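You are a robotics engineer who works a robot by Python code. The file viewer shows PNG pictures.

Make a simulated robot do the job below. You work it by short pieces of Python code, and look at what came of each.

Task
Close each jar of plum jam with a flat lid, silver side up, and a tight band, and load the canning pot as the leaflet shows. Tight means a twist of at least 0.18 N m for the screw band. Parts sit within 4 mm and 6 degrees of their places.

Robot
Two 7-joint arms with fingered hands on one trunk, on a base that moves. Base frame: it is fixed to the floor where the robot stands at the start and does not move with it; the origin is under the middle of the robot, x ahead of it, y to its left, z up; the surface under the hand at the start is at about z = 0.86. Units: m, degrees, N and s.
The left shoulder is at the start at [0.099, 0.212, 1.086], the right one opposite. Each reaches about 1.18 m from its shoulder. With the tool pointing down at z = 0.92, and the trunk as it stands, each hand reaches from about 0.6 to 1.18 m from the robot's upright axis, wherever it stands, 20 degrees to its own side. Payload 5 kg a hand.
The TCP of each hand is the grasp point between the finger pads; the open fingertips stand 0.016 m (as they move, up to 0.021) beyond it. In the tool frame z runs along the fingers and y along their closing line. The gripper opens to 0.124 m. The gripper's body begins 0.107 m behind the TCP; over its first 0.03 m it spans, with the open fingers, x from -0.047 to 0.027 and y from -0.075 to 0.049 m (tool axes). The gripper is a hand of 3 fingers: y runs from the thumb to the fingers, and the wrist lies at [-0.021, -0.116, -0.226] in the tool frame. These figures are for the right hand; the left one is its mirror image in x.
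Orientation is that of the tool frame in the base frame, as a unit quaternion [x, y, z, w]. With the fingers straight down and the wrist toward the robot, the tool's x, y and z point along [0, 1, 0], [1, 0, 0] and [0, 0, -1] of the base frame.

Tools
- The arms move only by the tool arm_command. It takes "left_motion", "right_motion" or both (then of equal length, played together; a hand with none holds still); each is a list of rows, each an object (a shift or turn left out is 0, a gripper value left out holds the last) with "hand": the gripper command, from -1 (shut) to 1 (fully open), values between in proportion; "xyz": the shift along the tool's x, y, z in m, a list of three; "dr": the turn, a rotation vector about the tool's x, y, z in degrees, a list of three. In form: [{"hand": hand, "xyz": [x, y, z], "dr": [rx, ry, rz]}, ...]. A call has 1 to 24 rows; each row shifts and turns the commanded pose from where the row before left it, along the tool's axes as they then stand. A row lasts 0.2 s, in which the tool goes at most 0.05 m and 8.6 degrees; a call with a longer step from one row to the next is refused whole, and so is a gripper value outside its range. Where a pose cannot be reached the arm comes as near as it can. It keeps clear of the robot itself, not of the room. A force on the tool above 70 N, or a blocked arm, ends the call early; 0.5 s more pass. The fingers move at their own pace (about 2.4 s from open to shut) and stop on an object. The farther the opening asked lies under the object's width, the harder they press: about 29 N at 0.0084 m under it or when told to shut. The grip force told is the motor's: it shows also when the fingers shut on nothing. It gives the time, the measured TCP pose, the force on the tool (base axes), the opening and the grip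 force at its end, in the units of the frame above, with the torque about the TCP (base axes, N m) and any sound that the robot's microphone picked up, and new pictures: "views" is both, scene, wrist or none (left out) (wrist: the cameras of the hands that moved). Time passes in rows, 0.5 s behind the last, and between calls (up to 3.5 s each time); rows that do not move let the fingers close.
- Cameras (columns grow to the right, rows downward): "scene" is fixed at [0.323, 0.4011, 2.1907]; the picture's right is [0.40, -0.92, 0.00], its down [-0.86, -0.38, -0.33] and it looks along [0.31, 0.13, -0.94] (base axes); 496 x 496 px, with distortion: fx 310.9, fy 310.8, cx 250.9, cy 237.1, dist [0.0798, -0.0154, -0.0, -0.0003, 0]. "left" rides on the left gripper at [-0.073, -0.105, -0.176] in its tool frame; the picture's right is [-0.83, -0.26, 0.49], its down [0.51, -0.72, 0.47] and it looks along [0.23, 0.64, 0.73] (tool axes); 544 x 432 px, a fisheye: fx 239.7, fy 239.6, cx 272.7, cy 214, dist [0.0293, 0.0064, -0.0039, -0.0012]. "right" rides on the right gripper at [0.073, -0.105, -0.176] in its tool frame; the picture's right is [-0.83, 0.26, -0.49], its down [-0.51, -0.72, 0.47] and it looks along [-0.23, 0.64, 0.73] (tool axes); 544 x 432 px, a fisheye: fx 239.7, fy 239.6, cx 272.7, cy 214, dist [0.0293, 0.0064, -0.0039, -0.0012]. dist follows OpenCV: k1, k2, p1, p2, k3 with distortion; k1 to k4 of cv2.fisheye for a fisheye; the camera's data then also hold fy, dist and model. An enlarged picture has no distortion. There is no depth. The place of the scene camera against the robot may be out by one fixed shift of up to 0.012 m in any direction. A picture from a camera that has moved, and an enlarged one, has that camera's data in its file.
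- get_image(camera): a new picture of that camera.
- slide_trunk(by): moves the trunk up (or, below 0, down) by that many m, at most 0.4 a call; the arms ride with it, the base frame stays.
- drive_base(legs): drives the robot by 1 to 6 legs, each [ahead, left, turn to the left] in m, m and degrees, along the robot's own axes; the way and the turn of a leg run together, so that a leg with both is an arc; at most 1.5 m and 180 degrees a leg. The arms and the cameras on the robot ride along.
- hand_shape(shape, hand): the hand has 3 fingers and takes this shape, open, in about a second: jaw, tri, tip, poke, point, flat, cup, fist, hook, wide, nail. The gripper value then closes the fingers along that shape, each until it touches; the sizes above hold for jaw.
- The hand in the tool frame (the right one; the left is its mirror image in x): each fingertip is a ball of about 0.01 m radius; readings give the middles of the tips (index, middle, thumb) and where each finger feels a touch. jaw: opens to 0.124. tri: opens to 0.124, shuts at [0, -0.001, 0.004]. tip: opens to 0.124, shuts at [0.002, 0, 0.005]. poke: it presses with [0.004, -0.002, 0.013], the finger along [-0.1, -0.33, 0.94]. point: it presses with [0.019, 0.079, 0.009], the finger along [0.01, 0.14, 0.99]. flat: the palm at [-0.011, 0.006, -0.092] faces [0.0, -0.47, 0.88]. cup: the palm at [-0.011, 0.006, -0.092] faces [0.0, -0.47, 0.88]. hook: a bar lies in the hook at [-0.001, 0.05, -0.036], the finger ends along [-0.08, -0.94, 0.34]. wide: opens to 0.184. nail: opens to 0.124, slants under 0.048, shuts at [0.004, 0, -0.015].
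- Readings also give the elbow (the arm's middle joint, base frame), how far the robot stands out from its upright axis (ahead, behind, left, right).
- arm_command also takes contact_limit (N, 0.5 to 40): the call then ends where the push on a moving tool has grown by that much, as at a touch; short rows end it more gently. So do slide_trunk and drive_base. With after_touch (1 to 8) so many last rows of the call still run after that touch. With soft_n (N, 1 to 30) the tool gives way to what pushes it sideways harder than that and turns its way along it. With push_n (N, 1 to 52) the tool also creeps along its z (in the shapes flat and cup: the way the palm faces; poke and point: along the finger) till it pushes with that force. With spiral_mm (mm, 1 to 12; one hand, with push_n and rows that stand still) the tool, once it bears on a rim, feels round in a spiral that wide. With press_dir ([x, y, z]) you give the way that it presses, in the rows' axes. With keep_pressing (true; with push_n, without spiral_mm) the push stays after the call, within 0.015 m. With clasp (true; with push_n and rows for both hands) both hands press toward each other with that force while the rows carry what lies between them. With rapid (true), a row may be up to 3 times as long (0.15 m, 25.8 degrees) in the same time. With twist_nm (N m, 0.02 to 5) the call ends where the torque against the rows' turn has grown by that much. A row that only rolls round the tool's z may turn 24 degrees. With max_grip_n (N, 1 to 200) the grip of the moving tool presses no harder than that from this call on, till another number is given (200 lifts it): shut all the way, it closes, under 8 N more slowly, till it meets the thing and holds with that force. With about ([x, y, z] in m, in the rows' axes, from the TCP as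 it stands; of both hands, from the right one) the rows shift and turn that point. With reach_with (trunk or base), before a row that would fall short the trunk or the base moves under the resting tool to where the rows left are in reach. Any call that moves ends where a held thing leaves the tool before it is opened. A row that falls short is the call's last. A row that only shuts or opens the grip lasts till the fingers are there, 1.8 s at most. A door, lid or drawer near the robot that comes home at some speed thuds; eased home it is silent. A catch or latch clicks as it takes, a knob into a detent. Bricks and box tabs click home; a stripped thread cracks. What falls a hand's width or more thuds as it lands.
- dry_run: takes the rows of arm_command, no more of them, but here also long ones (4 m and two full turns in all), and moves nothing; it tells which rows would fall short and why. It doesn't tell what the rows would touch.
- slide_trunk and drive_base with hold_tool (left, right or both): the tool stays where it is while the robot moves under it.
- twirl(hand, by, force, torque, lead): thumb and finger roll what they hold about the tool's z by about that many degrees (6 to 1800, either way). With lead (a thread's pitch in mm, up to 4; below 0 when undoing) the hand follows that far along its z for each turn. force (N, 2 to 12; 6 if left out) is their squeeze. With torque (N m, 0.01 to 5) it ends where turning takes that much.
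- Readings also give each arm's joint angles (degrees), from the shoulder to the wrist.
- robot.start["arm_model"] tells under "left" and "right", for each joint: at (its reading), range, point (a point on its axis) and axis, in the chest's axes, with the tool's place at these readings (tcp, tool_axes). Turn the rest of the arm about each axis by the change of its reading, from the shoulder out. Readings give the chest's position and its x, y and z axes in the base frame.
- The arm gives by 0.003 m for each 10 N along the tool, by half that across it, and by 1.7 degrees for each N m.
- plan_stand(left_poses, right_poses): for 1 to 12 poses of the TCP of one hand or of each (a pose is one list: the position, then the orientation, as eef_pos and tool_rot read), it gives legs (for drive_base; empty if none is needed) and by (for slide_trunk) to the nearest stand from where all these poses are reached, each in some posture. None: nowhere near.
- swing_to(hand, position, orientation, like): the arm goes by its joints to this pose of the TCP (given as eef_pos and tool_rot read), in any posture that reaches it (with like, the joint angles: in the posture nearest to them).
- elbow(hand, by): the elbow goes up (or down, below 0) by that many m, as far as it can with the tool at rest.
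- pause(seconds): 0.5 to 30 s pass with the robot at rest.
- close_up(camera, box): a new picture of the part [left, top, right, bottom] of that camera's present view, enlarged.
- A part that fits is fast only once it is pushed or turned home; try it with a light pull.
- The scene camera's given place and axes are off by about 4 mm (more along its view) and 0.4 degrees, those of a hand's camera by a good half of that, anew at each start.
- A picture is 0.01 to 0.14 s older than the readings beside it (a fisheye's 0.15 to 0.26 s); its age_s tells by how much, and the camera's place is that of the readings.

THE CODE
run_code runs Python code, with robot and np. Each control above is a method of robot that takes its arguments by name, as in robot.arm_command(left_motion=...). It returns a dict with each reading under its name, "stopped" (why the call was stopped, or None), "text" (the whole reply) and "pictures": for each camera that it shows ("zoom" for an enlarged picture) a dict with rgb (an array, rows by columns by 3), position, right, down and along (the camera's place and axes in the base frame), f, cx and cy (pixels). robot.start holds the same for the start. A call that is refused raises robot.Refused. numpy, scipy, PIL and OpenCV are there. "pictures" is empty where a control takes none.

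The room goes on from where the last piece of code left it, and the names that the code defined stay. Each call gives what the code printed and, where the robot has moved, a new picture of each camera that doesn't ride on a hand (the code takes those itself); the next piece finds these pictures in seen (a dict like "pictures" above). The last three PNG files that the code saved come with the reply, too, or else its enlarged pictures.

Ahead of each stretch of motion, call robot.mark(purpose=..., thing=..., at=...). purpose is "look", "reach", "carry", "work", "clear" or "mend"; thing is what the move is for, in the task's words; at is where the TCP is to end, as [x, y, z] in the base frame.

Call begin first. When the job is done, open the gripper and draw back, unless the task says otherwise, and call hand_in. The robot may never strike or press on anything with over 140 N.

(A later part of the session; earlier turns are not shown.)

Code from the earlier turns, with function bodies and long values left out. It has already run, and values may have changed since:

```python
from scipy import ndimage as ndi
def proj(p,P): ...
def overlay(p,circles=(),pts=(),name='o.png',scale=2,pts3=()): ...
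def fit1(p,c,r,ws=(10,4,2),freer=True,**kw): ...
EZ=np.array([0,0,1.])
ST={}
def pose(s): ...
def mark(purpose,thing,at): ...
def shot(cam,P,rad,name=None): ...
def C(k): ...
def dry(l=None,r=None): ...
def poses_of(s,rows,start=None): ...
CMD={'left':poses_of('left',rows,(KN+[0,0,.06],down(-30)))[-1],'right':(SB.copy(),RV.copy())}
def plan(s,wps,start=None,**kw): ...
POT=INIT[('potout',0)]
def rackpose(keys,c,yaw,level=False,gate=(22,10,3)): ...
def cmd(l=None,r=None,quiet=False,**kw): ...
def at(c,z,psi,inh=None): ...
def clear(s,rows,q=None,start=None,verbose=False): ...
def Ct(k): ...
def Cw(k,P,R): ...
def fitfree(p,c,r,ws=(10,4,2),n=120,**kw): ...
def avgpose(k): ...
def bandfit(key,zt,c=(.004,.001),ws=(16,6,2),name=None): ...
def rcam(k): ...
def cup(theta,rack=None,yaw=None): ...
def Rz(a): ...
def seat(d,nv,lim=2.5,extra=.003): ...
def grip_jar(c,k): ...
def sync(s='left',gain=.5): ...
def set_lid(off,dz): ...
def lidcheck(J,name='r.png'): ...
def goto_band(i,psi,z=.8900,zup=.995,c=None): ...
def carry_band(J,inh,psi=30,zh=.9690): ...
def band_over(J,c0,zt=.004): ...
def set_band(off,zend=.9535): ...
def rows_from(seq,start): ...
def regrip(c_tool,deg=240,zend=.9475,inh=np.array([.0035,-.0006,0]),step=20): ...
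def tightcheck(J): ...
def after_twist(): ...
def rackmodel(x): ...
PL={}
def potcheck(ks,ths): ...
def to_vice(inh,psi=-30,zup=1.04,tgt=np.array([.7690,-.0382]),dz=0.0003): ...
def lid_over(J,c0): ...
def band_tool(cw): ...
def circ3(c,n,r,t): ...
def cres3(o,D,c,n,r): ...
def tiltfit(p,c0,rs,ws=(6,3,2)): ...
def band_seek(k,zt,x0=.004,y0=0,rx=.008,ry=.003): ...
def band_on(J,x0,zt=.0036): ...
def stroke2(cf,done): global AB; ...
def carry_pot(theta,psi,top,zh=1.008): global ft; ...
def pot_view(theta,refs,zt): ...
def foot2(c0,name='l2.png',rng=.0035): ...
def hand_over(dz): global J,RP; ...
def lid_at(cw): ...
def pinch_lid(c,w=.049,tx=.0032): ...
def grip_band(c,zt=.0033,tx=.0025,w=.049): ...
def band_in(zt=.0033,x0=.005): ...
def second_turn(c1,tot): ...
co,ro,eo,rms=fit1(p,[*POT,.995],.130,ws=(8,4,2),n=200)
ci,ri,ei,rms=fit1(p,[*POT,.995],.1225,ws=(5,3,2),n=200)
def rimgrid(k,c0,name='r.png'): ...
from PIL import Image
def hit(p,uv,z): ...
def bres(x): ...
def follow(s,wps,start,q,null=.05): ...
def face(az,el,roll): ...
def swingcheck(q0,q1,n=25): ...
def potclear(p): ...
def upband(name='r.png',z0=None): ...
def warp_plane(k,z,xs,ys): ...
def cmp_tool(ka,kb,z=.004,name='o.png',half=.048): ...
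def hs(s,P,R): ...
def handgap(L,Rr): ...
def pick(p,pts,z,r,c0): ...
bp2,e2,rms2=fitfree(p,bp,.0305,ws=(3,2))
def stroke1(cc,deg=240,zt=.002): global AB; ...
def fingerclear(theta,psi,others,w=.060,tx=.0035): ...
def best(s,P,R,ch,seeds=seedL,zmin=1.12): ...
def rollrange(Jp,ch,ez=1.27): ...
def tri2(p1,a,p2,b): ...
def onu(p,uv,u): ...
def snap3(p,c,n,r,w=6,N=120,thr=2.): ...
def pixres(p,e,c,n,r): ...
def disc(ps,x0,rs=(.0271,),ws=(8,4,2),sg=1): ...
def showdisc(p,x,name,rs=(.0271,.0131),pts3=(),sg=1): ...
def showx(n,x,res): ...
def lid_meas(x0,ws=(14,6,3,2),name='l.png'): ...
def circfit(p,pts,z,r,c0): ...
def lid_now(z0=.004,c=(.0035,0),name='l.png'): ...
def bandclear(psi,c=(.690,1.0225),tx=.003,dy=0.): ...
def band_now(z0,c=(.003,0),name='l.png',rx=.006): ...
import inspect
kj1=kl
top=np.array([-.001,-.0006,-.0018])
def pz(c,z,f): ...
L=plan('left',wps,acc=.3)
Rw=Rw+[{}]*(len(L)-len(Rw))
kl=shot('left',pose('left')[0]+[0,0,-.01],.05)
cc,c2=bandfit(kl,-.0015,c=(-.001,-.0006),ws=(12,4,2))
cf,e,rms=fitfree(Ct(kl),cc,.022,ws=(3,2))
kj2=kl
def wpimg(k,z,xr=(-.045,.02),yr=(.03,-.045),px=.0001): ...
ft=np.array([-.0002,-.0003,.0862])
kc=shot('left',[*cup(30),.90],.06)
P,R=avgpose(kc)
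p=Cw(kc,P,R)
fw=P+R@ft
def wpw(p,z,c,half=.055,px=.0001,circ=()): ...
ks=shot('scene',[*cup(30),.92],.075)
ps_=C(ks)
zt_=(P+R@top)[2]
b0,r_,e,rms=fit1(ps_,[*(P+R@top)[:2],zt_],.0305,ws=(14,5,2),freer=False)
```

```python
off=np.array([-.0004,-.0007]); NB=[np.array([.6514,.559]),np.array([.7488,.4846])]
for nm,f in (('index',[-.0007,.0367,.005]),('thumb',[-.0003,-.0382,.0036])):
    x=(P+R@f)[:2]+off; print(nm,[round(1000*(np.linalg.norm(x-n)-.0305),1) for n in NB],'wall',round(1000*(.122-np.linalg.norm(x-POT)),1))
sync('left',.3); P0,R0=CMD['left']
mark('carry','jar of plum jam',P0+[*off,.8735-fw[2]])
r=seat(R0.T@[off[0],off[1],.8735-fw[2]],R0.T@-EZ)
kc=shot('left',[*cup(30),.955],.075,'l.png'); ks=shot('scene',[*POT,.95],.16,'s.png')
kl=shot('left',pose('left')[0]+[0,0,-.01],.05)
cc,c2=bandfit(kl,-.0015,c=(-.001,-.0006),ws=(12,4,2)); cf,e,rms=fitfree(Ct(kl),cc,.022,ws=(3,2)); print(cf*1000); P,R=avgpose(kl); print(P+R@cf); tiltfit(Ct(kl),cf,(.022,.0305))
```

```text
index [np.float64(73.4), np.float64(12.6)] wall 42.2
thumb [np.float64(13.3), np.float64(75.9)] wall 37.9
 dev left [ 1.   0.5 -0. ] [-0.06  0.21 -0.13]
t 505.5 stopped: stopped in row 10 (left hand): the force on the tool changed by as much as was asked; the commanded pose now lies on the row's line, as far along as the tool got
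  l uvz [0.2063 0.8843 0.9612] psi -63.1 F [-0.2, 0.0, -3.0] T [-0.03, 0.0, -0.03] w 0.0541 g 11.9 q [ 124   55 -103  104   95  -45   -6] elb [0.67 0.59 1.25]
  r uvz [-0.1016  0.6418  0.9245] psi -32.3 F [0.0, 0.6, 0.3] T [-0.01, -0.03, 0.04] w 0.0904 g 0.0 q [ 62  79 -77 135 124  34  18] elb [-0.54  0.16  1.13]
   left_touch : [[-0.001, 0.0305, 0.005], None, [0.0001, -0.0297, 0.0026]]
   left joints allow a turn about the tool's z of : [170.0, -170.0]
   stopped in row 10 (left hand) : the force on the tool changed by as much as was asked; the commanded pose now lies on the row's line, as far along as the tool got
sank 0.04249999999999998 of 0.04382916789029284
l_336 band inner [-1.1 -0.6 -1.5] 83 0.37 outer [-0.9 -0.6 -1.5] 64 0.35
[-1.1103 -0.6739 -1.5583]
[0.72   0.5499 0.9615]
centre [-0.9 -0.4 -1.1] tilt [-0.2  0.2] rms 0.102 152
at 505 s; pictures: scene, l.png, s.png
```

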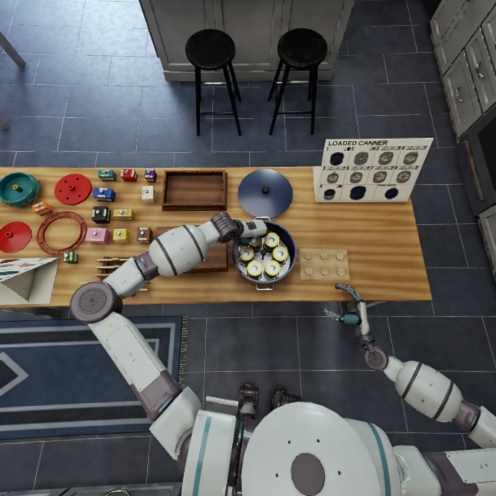

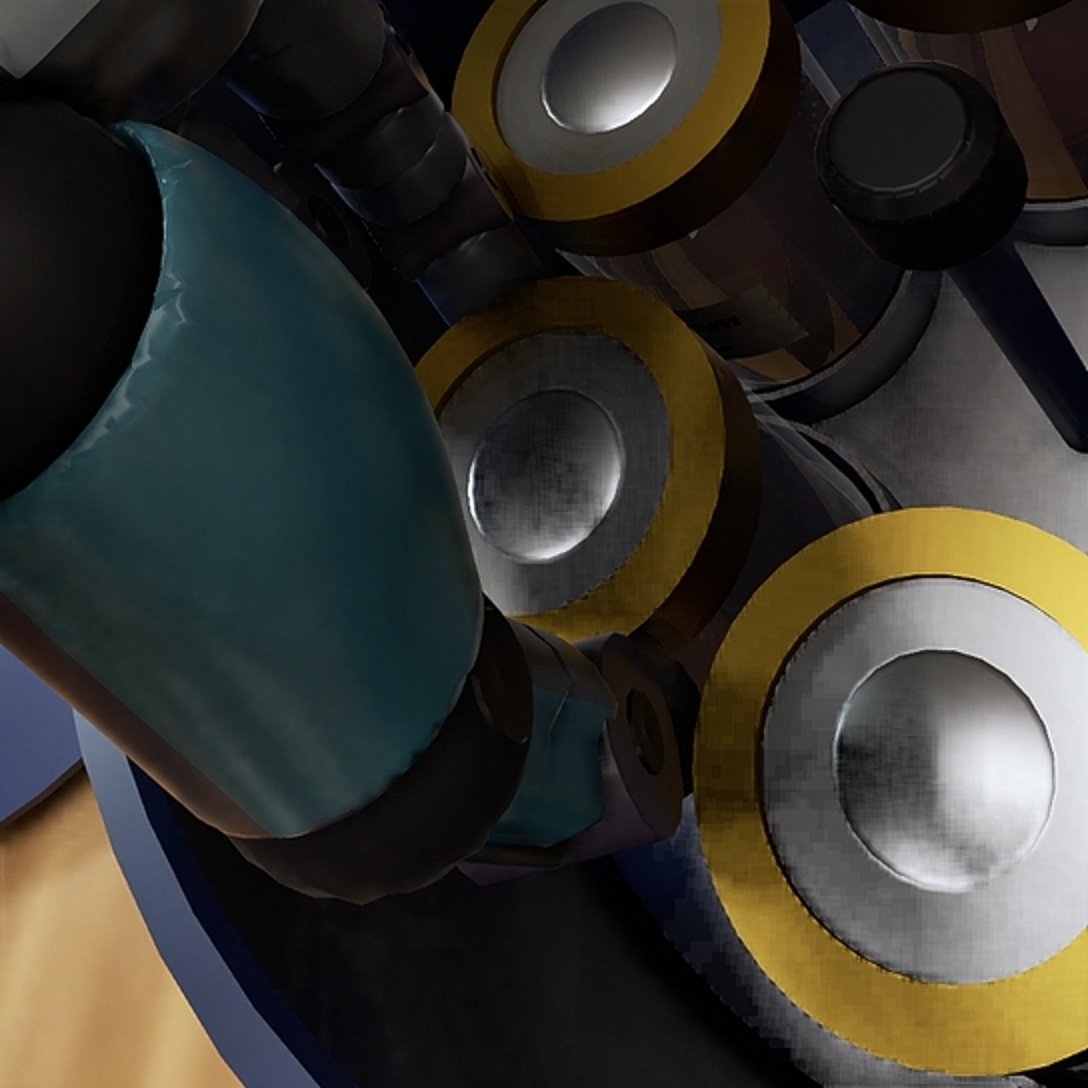

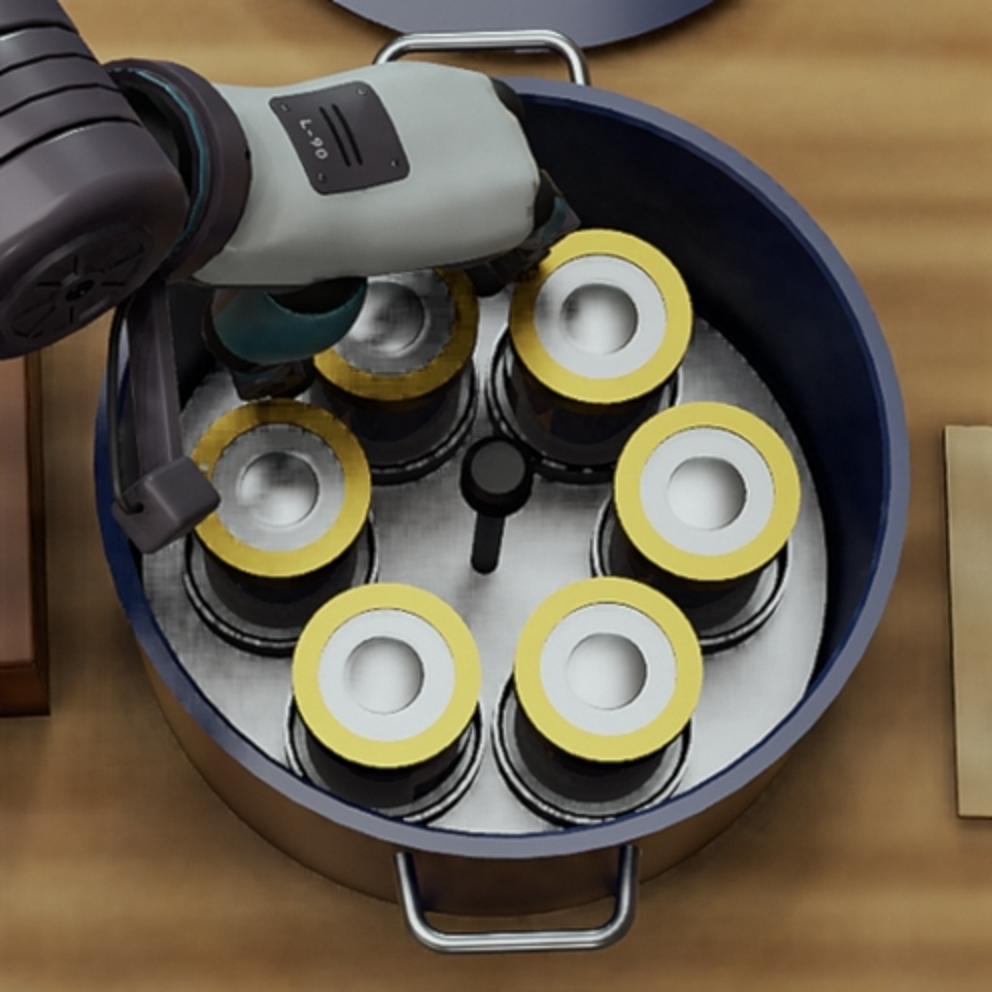

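```python
p=Cw(kc,*avgpose(kc))
for t in (90,330):
    b1,e1,r1=fitfree(p,np.r_[cup(t)+PL[t],.961],.0305,ws=(20,8,3,2)); b2,e2,r2=fitfree(p,b1,.022,ws=(6,3,2)); print(t,b1,b2,len(e2),round(r2,2))
b2,e2,r2=fitfree(p,[.72,.55,.9615],.022,ws=(6,3,2)); print(30,b2,len(e2),r2)
ks=shot('scene',[*POT,.95],.145)
potcheck([ks][0],[30,90,150,210,270,330])
ps_=C(ks)
po,ro,eo,rms=fit1(ps_,[*POT,.995],.1296,ws=(10,4,2),freer=True); pi_,ri,ei,rms2=fit1(ps_,[*POT,.995],.122,ws=(8,4,2),freer=True); print('pot outer',po,ro,len(eo),rms,'inner',pi_,ri,len(ei),rms2)
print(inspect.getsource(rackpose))
```

```text
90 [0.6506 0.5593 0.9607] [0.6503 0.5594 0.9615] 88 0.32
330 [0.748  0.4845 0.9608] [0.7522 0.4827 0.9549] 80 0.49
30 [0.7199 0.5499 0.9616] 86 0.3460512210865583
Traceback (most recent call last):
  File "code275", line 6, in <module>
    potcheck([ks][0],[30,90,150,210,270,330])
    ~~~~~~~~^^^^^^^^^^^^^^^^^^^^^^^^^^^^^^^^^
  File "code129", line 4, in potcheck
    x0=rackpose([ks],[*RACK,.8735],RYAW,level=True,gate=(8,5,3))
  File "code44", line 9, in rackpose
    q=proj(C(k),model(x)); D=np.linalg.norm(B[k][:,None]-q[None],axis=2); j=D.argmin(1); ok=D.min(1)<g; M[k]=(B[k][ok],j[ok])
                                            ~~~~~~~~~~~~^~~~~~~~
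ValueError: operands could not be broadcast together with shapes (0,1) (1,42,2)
at 505 s; pictures: 1094_zoom.png
```

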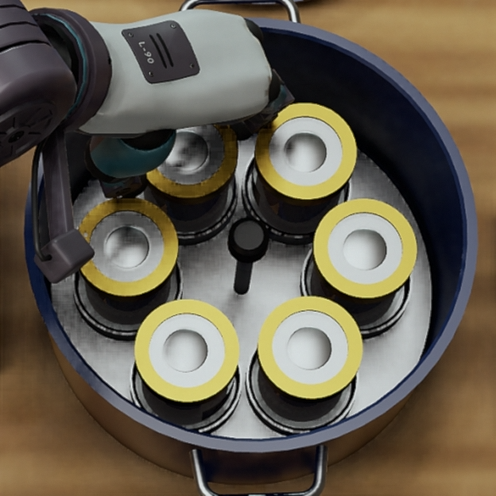

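```python
ks=shot('scene',[*POT,.95],.145,'s.png'); ps_=C(ks); cir=[]; pts=[]
po,ro,eo,rms=fit1(ps_,[*POT,.995],.1296,ws=(10,4,2),freer=True,n=200); pi_,ri,ei,rms2=fit1(ps_,[*POT,.995],.122,ws=(8,4,2),freer=True,n=200); print('pot outer',po,ro,len(eo),rms,'inner',pi_,ri,len(ei),rms2)
cir+=[(po,ro),(pi_,ri)]
RS=np.array([.6769,.4919])
for t in (30,90,150,210,270,330):
    b0,r_,e,rms=fit1(ps_,[*cup(t,RS)+PL.get(t,0),.9615],.0305,ws=(10,4,2),freer=False); cir.append((b0,.0305)); pts.append(e)
    print(t,len(e),round(rms,2),'vs cup',((b0[:2]-cup(t,RS))*1000).round(1),'vs pot-centred place',((b0[:2]-cup(t,(po[:2]+pi_[:2])/2))*1000).round(1))
ra,rr,er,rms=fit1(ps_,[*RS,.8735],.1150,ws=(25,8,3),freer=True,n=200); print('rack rim',ra,rr,len(er),rms); cir.append((ra,rr))
overlay(ps_,cir,pts=np.vstack(pts+[eo,ei,er]),name='o.png')
```

```text
pot outer [0.6793 0.4922 0.995 ] 0.12956595455967423 169 0.24062788485297604 inner [0.6801 0.4918 0.995 ] 0.1227333377318943 136 0.4139015712737924
30 60 0.56 vs cup [ 0.2 -1. ] vs pot-centred place [-2.6 -1.1]
90 72 0.46 vs cup [1.4 0.5] vs pot-centred place [-1.4  0.5]
150 88 0.39 vs cup [0.1 0.6] vs pot-centred place [-2.7  0.6]
210 89 0.43 vs cup [1.5 1.2] vs pot-centred place [-1.3  1.1]
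270 89 0.36 vs cup [-1.3  1.8] vs pot-centred place [-4.1  1.7]
330 82 0.38 vs cup [-1.5 -0.9] vs pot-centred place [-4.3 -1. ]
rack rim [0.6855 0.4885 0.8735] 0.11089590324776671 74 0.5560115197981085
at 505 s; pictures: s.png, o.png
```

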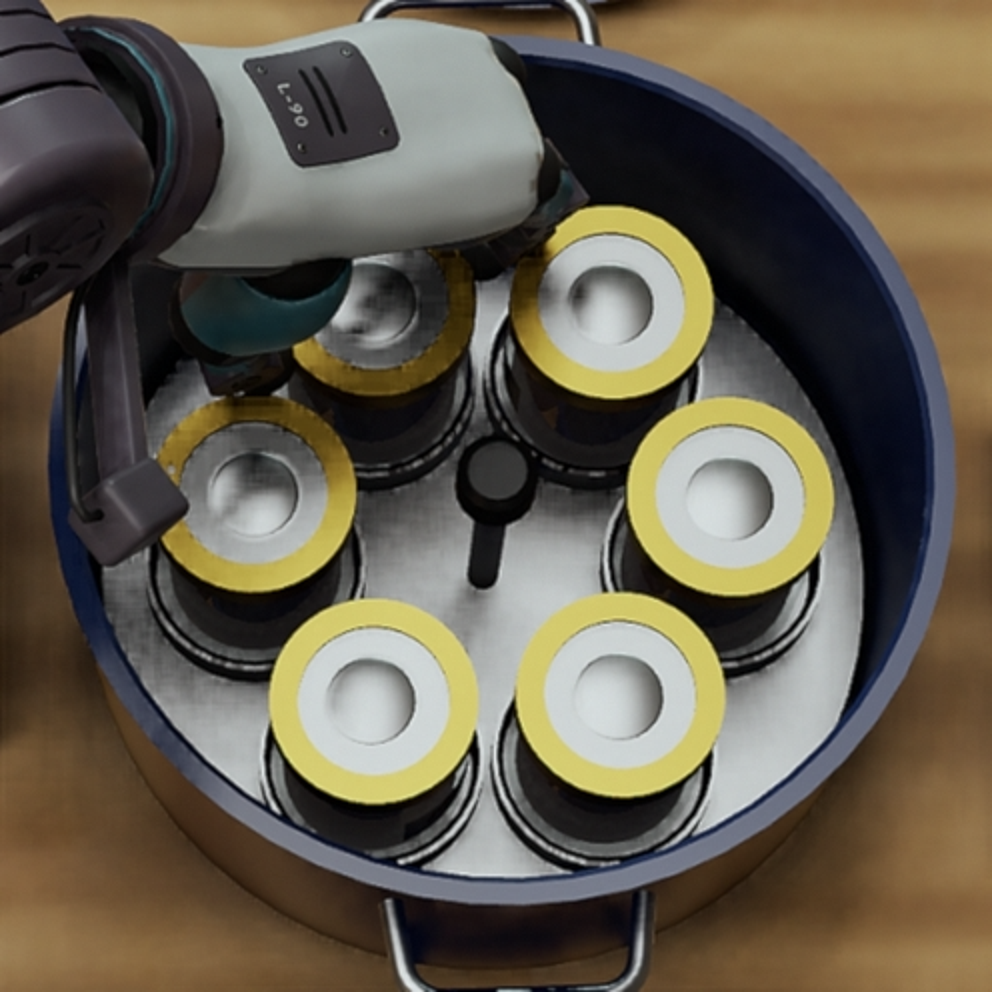

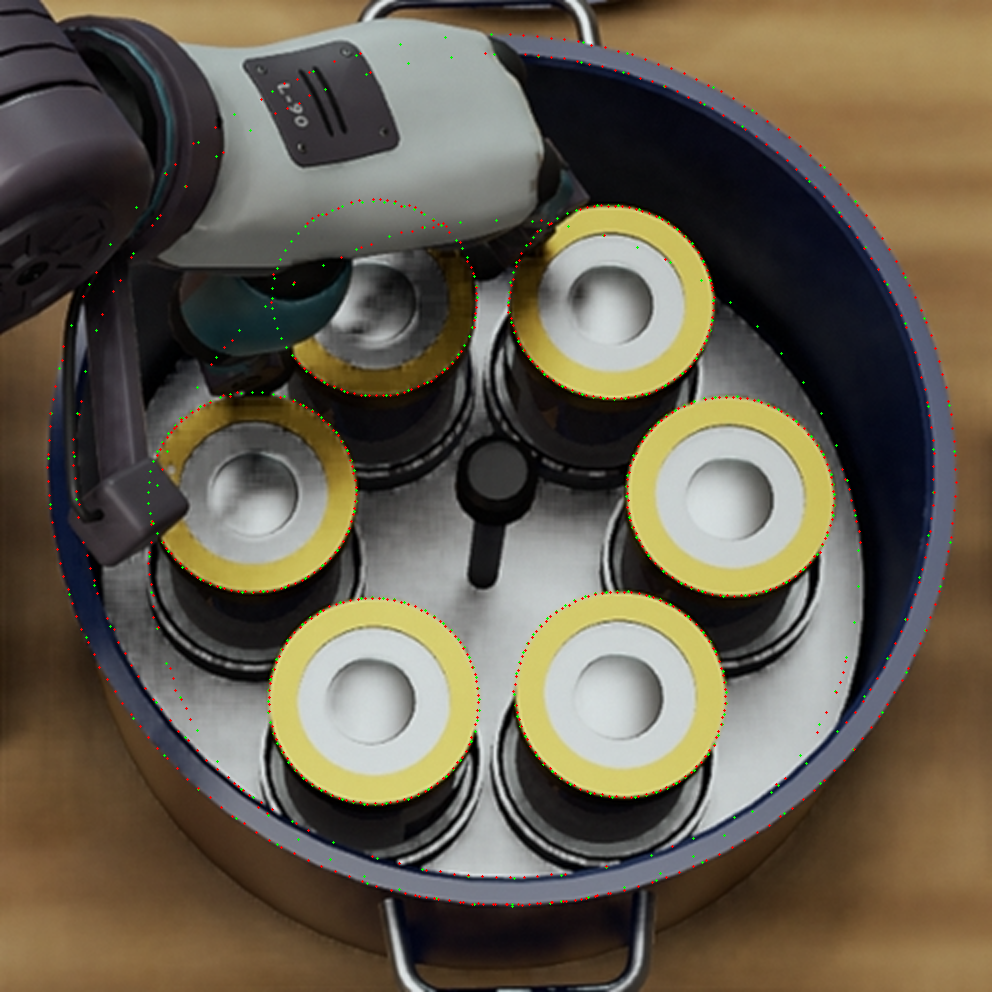

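```python
kw_=robot.get_image(camera='left')['pictures']['left']; Image.fromarray(kw_['rgb']).resize((1088,864),Image.LANCZOS).save('l.png')
kk=shot('left',[*POT,.97],.15,'l2.png'); P,R=avgpose(kk); p=Cw(kk,P,R)
overlay(p,[(np.r_[POT,.995],.1296),(np.r_[POT,.995],.1227)]+[(np.r_[cup(t)+PL.get(t,0),.9615],.0305) for t in range(30,390,60)],name='o.png')
print(p['position'])
```

```text
[0.5932 0.5584 1.1399]
at 505 s; pictures: l.png, l2.png, o.png
```

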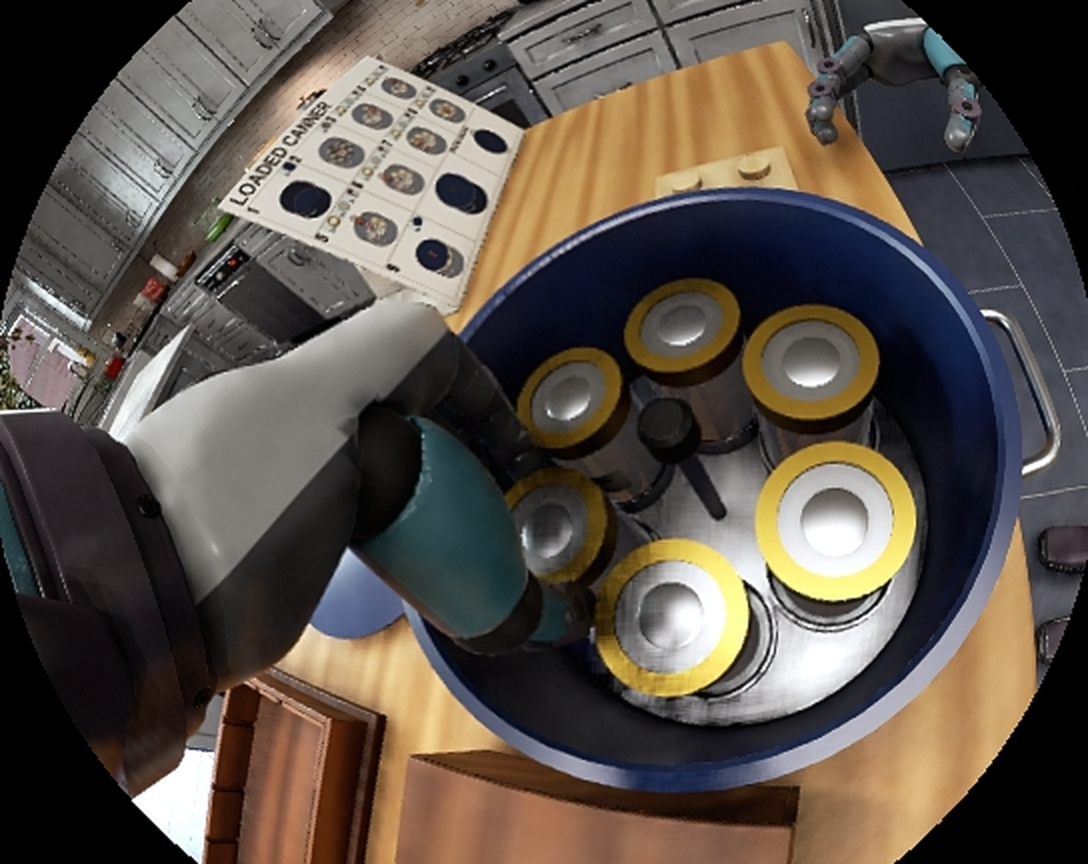

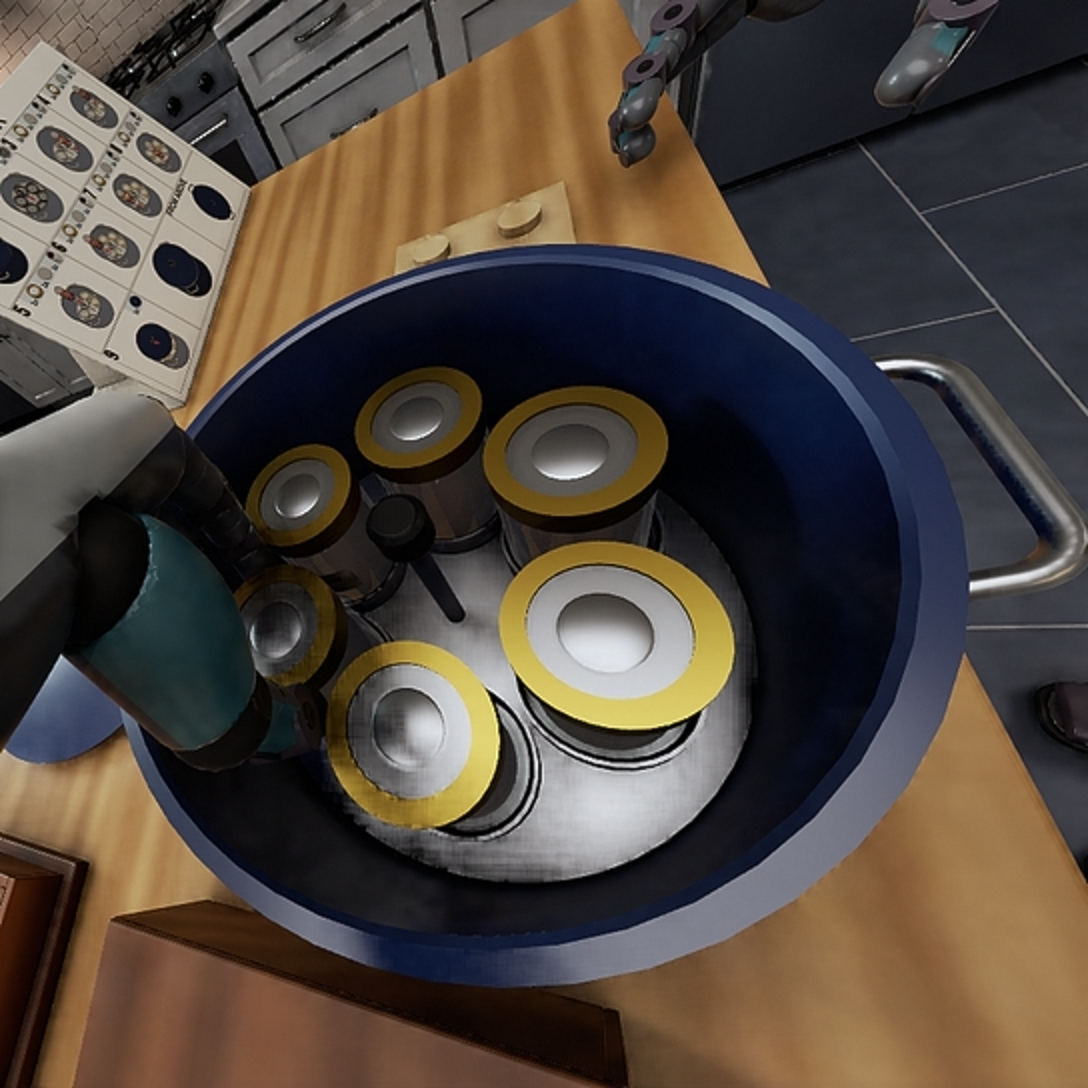

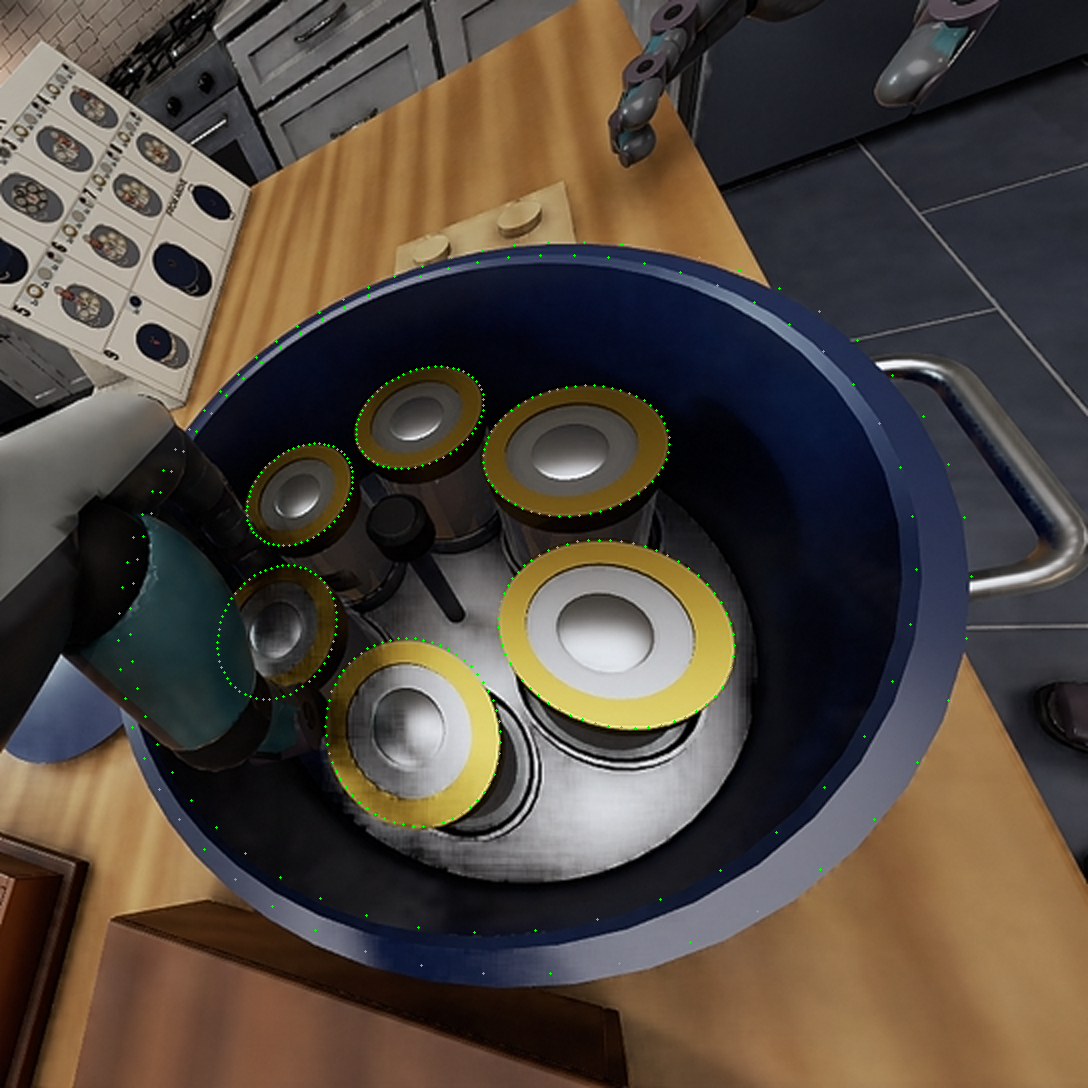

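```python
co,eo,rms=fitfree(p,[*POT,.997],.1294,ws=(16,8,4,2)); print('rim outer',co,len(eo),rms)
cir=[(co,.1294)]; pts=[eo]; BL={}
for t in range(30,390,60):
    b1,e1,r1=fitfree(p,np.r_[cup(t)+PL.get(t,0),.9615],.0305,ws=(6,3,2)); BL[t]=b1; cir.append((b1,.0305)); pts.append(e1)
    print(t,b1,len(e1),round(r1,2),'vs pot-centred place',((b1[:2]-cup(t,co[:2]))*1000).round(1))
overlay(p,cir,pts=np.vstack(pts),name='o.png')
```

```text
rim outer [0.6796 0.4944 0.9965] 106 0.19926641776060158
30 [0.7215 0.5494 0.9597] 76 0.37 vs pot-centred place [-0.1 -2.3]
90 [0.6506 0.5593 0.961 ] 119 0.2 vs pot-centred place [-0.3 -0.1]
150 [0.6069 0.5017 0.9612] 120 0.15 vs pot-centred place [-1.9 -0.3]
210 [0.6373 0.4368 0.9615] 120 0.14 vs pot-centred place [-0.3 -0.1]
270 [0.7057 0.4296 0.9615] 120 0.06 vs pot-centred place [-2.5  0.3]
330 [0.748  0.4845 0.9612] 119 0.26 vs pot-centred place [-2.2 -2.2]
at 505 s; pictures: o.png
```

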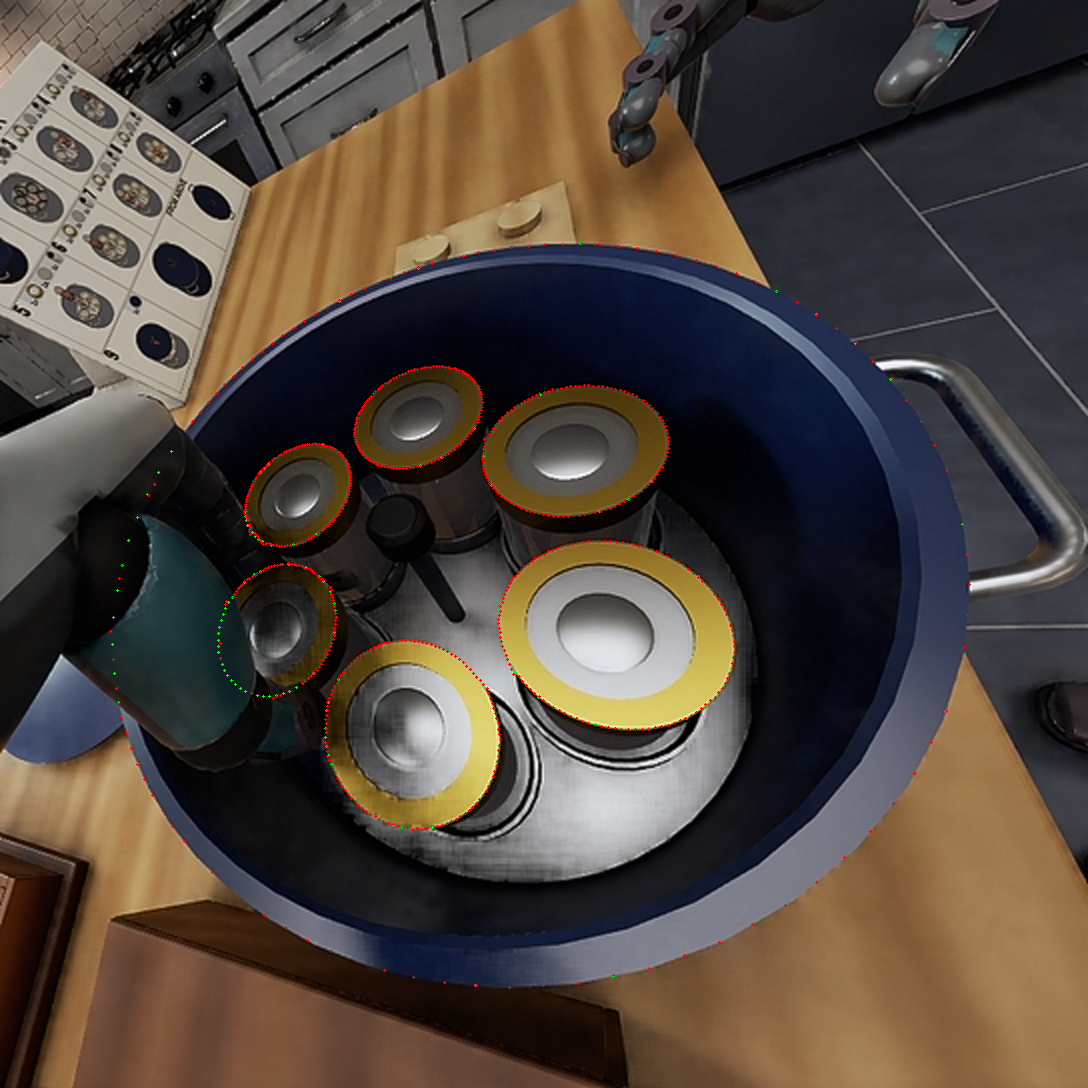

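```python
COV=np.array([.9787,.6067])
ks=shot('scene',[*COV,.88],.15); ps_=C(ks)
cv,rv,ev,rms=fit1(ps_,[*COV,.872],.130,ws=(10,4,2),freer=True,n=200); print('cover rim',cv,rv,len(ev),rms)
overlay(ps_,[(cv,rv),(np.r_[cv[:2],.91],.018)],pts=ev,name='s.png')
ks2=shot('scene',[*COV,.90],.04,'o.png')
kr=shot('right',[*COV,.89],.15,'r.png')
```

```text
cover rim [0.978  0.6046 0.872 ] 0.1294834558680202 195 0.24463967348528895
at 505 s; pictures: s.png, o.png, r.png
```

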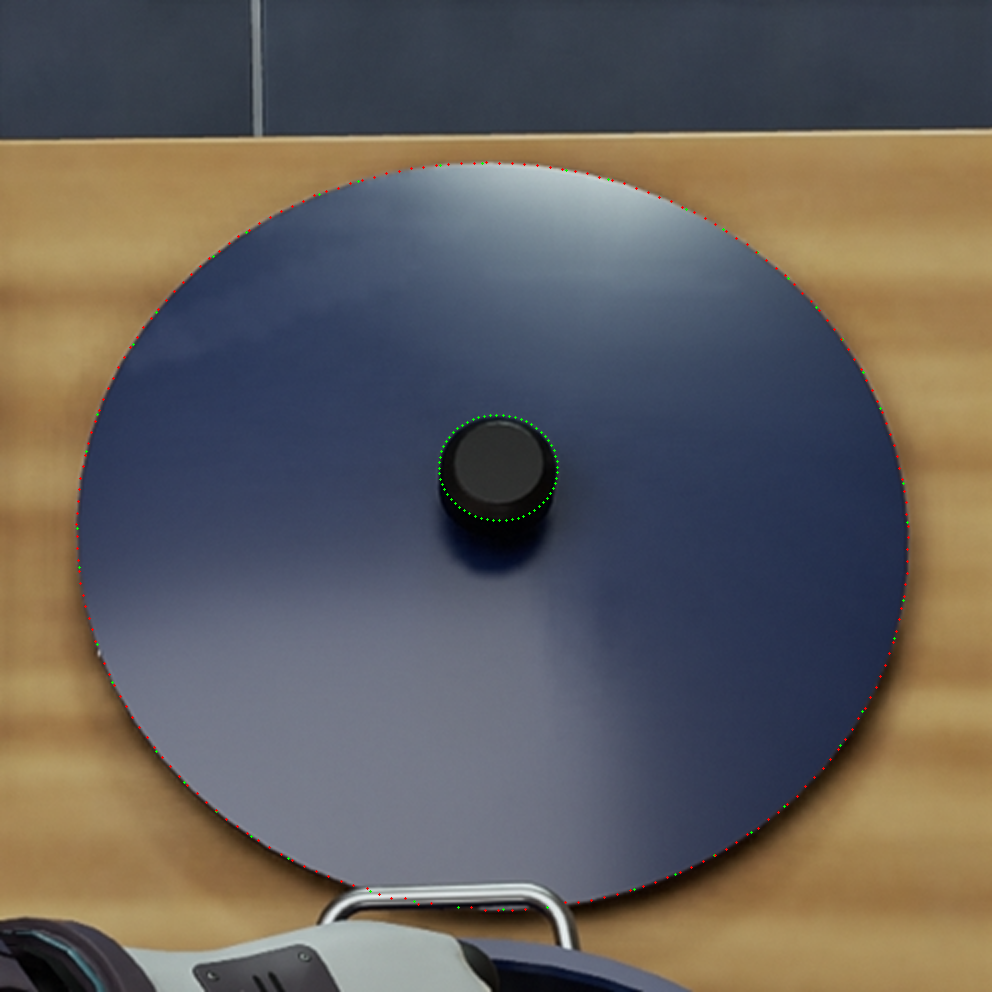

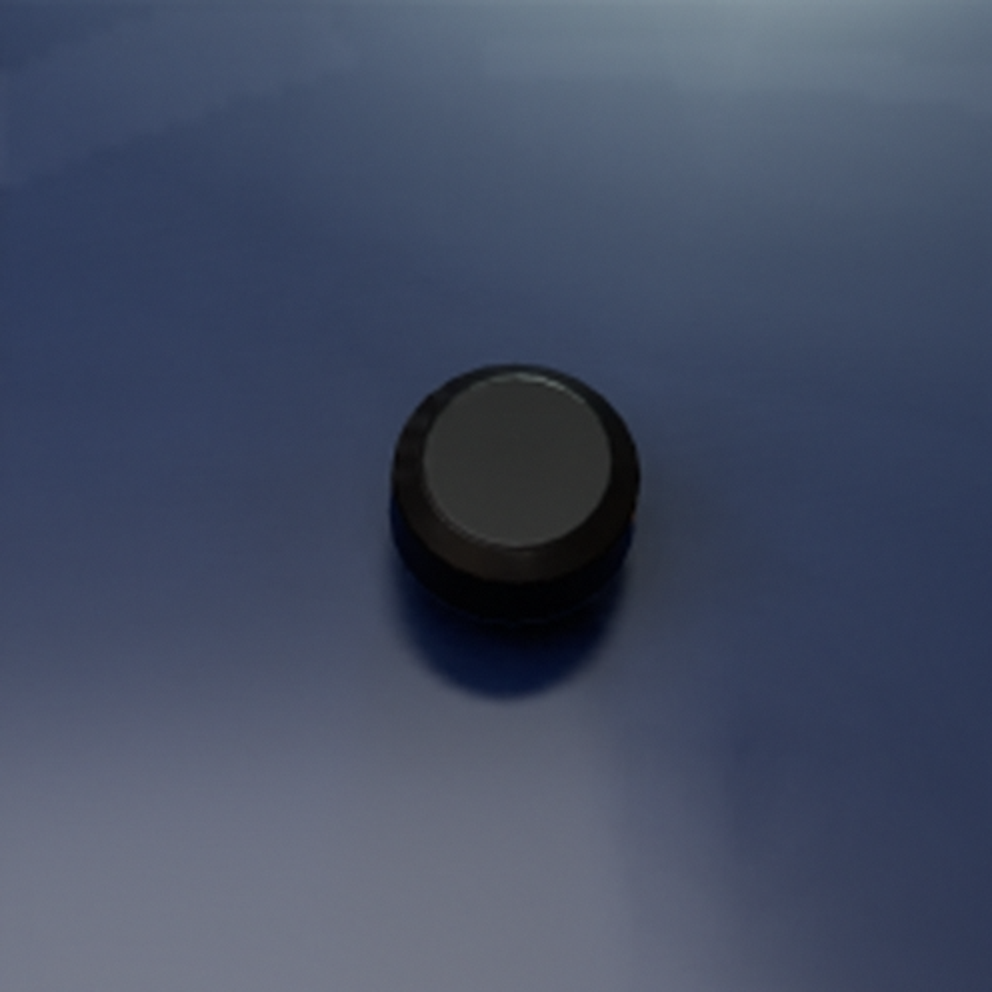

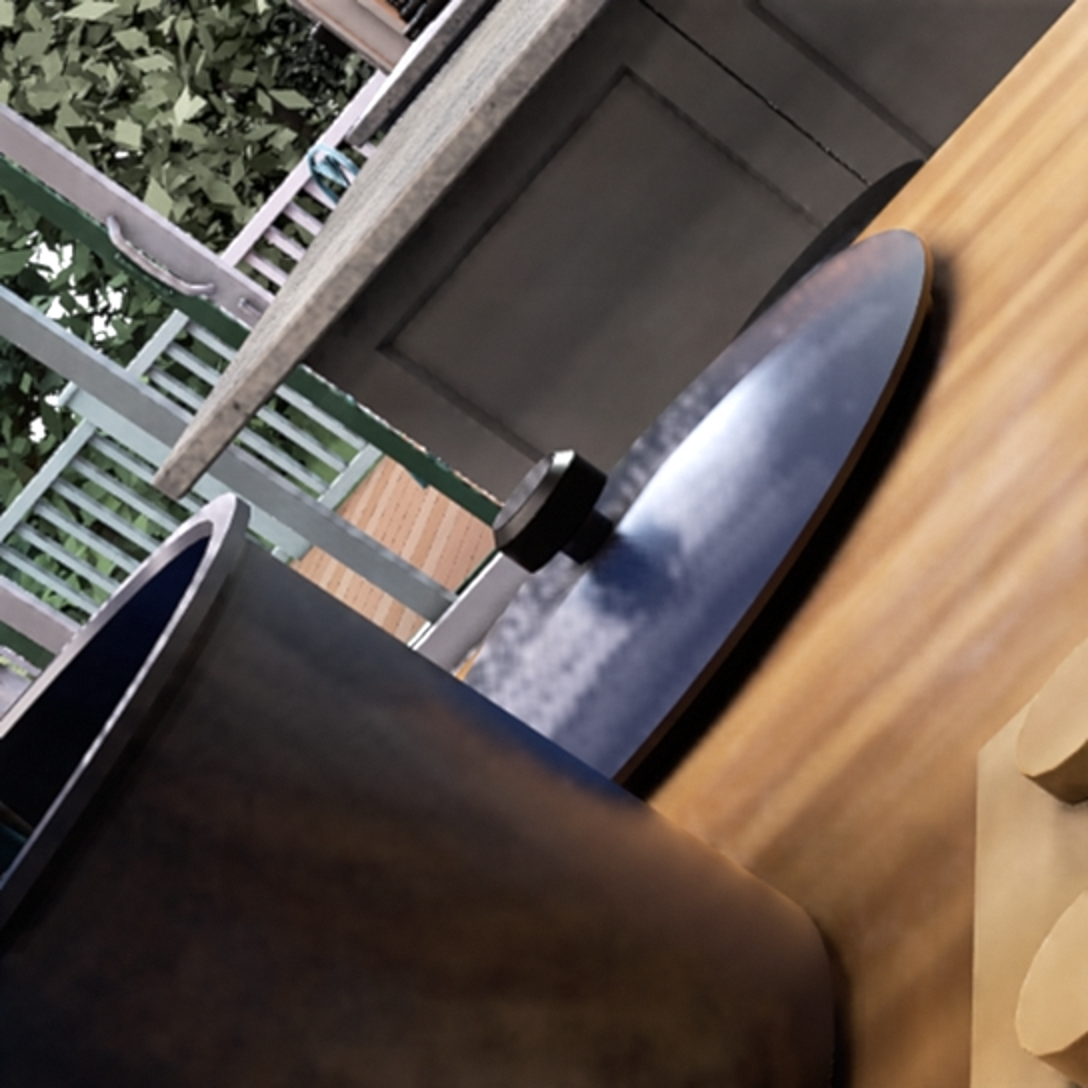

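```python
COV=cv[:2].copy()
kr=shot('right',[*COV,.895],.06); pr=rcam(kr)
def sideview(pr,c,z0,z1,half,px,name):
    d=np.r_[c-pr['position'][:2],0]; d/=np.linalg.norm(d); a=np.cross(d,EZ)
    S,Zz=np.meshgrid(np.arange(-half,half,px),np.arange(z1,z0,-px)); q=proj(pr,np.r_[c,0]+S.ravel()[:,None]*a+Zz.ravel()[:,None]*EZ)
    im=np.dstack([ndi.map_coordinates(pr['rgb'][...,k].astype(float),[q[:,1],q[:,0]],order=1).reshape(S.shape) for k in range(3)]); im=255*(im/255)**.6
    for z in np.arange(np.ceil(z0*100)/100,z1,.01):
        i=int((z1-z)/px); im[min(i,len(im)-1),::6]=(0,255,0)
    for s in np.arange(-np.floor(half*100)/100,half,.01):
        j=int((s+half)/px); im[::6,min(j,im.shape[1]-1)]=(255,0,0) if abs(s)<1e-6 else (0,255,0)
    Image.fromarray(im.astype(np.uint8)).save(name); print('cam',pr['position'],'right dir',a)
sideview(pr,COV,.855,.93,.055,.0001,'r.png')
```

```text
cam [0.5141 0.1164 1.0038] right dir [ 0.7249 -0.6888  0.    ]
at 505 s; pictures: r.png
```

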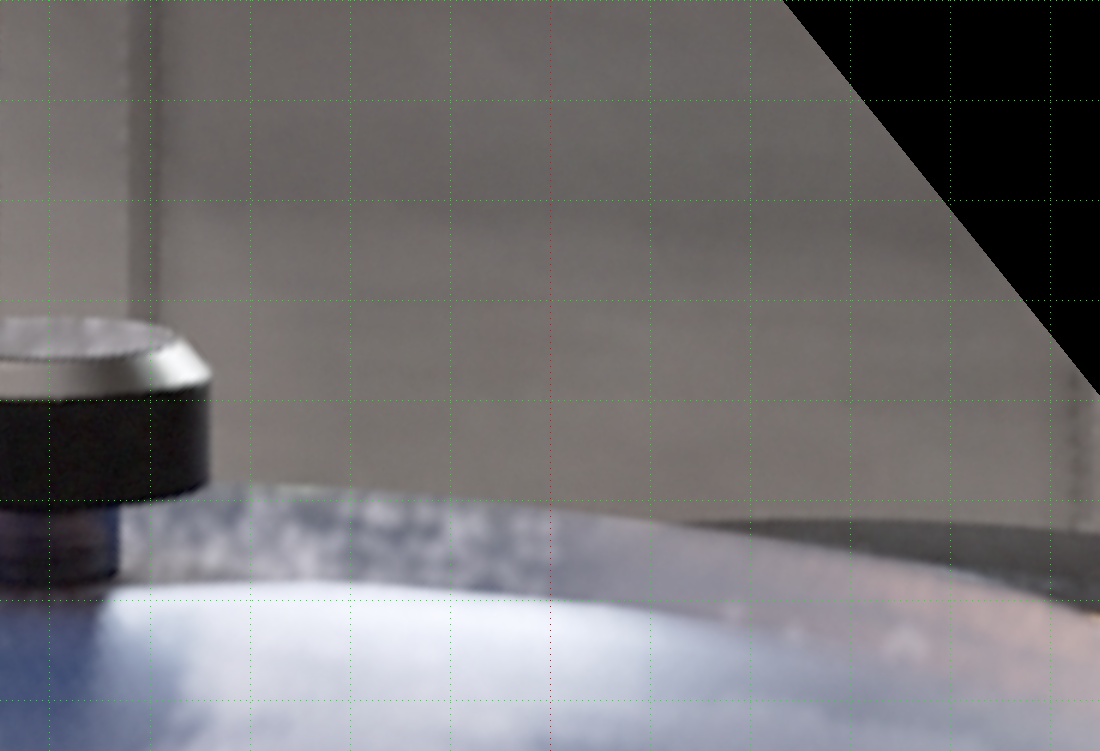

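```python
pr=C(kr)
sideview(pr,COV,.855,.93,.055,.0001,'r.png')
```

```text
cam [0.5005 0.0294 1.0295] right dir [ 0.7695 -0.6387  0.    ]
at 505 s; pictures: r.png
```

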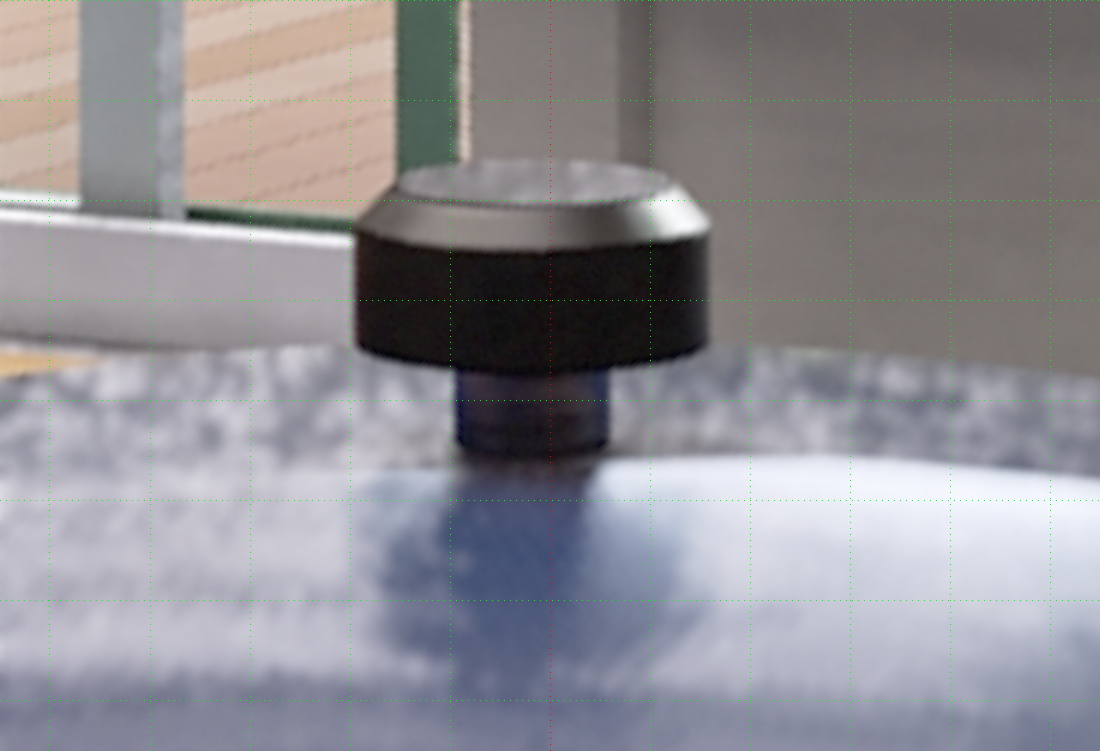

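```python
sync('left',.3); P0,R0=CMD['left']; KIN=np.array([.003,-.0005,0])
for psi in (-63,-45,-30):
    c0=P0[:2]; m=c0+(COV-c0)*.55
    wps=[(P0+[0,0,.022],R0,{'v':.012,'r':.005}),(np.r_[c0,1.045],Rz((psi+63)*.1)@R0,{'r':.03}),(*at(m,1.05,-63+(psi+63)*.6,inh=KIN),{'r':.06}),(*at(COV,.955,psi,inh=KIN),{})]
    L=plan('left',wps); q=clear('left',L); dry(L)
    Ph,Rh=at(COV,.955,psi,inh=KIN)
    L2=plan('left',[(*at(COV,.905,psi,inh=KIN),{})],start=(Ph,Rh)); q=clear('left',L2,q=q,start=(Ph,Rh))
    st=at(COV,.905,psi,inh=KIN); L3=plan('left',[(*at(COV,1.075,psi,inh=KIN),{'r':.03}),(*at(POT,1.075,psi,inh=KIN),{'r':.02}),(*at(POT,1.035,psi,inh=KIN),{})],start=st); clear('left',L3,q=q,start=st)
    dry(rows_from([(Ph,Rh),st,at(COV,1.075,psi,inh=KIN),at(POT,1.075,psi,inh=KIN),at(POT,1.03,psi,inh=KIN)],CMD['left']))
```

```text
11 rows: pot clearance 0.118, joint margin 39, err 0.000, end q [112  25 -82  45 105 -60 -40] elb [0.44 0.7  1.19]
11 rows; ['every row is in reach']
3 rows: pot clearance 0.078, joint margin 41, err 0.000, end q [108  24 -80  43 103 -58 -42] elb [0.44 0.7  1.16]
13 rows: pot clearance 0.089, joint margin 29, err 0.000, end q [111  56 -77 115  86 -61   6] elb [0.67 0.59 1.2 ]
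5 rows; ['every row is in reach']
11 rows: pot clearance 0.120, joint margin 39, err 0.000, end q [114  29 -88  56  94 -51 -11] elb [0.48 0.69 1.2 ]
11 rows; ['every row is in reach']
3 rows: pot clearance 0.079, joint margin 51, err 0.000, end q [110  28 -86  54  91 -49 -12] elb [0.47 0.69 1.17]
13 rows: pot clearance 0.090, joint margin 25, err 0.000, end q [115  56 -82 119  73 -63  31] elb [0.67 0.59 1.22]
5 rows; ['every row is in reach']
11 rows: pot clearance 0.120, joint margin 39, err 0.000, end q [116  30 -92  61  81 -50  14] elb [0.48 0.69 1.21]
11 rows; ['every row is in reach']
3 rows: pot clearance 0.077, joint margin 52, err 0.000, end q [111  29 -90  60  78 -48  14] elb [0.48 0.69 1.18]
13 rows: pot clearance 0.089, joint margin 22, err 0.000, end q [117  54 -84 122  64 -70  51] elb [0.66 0.6  1.23]
5 rows; ['every row is in reach']
at 505 s; pictures: scene
```

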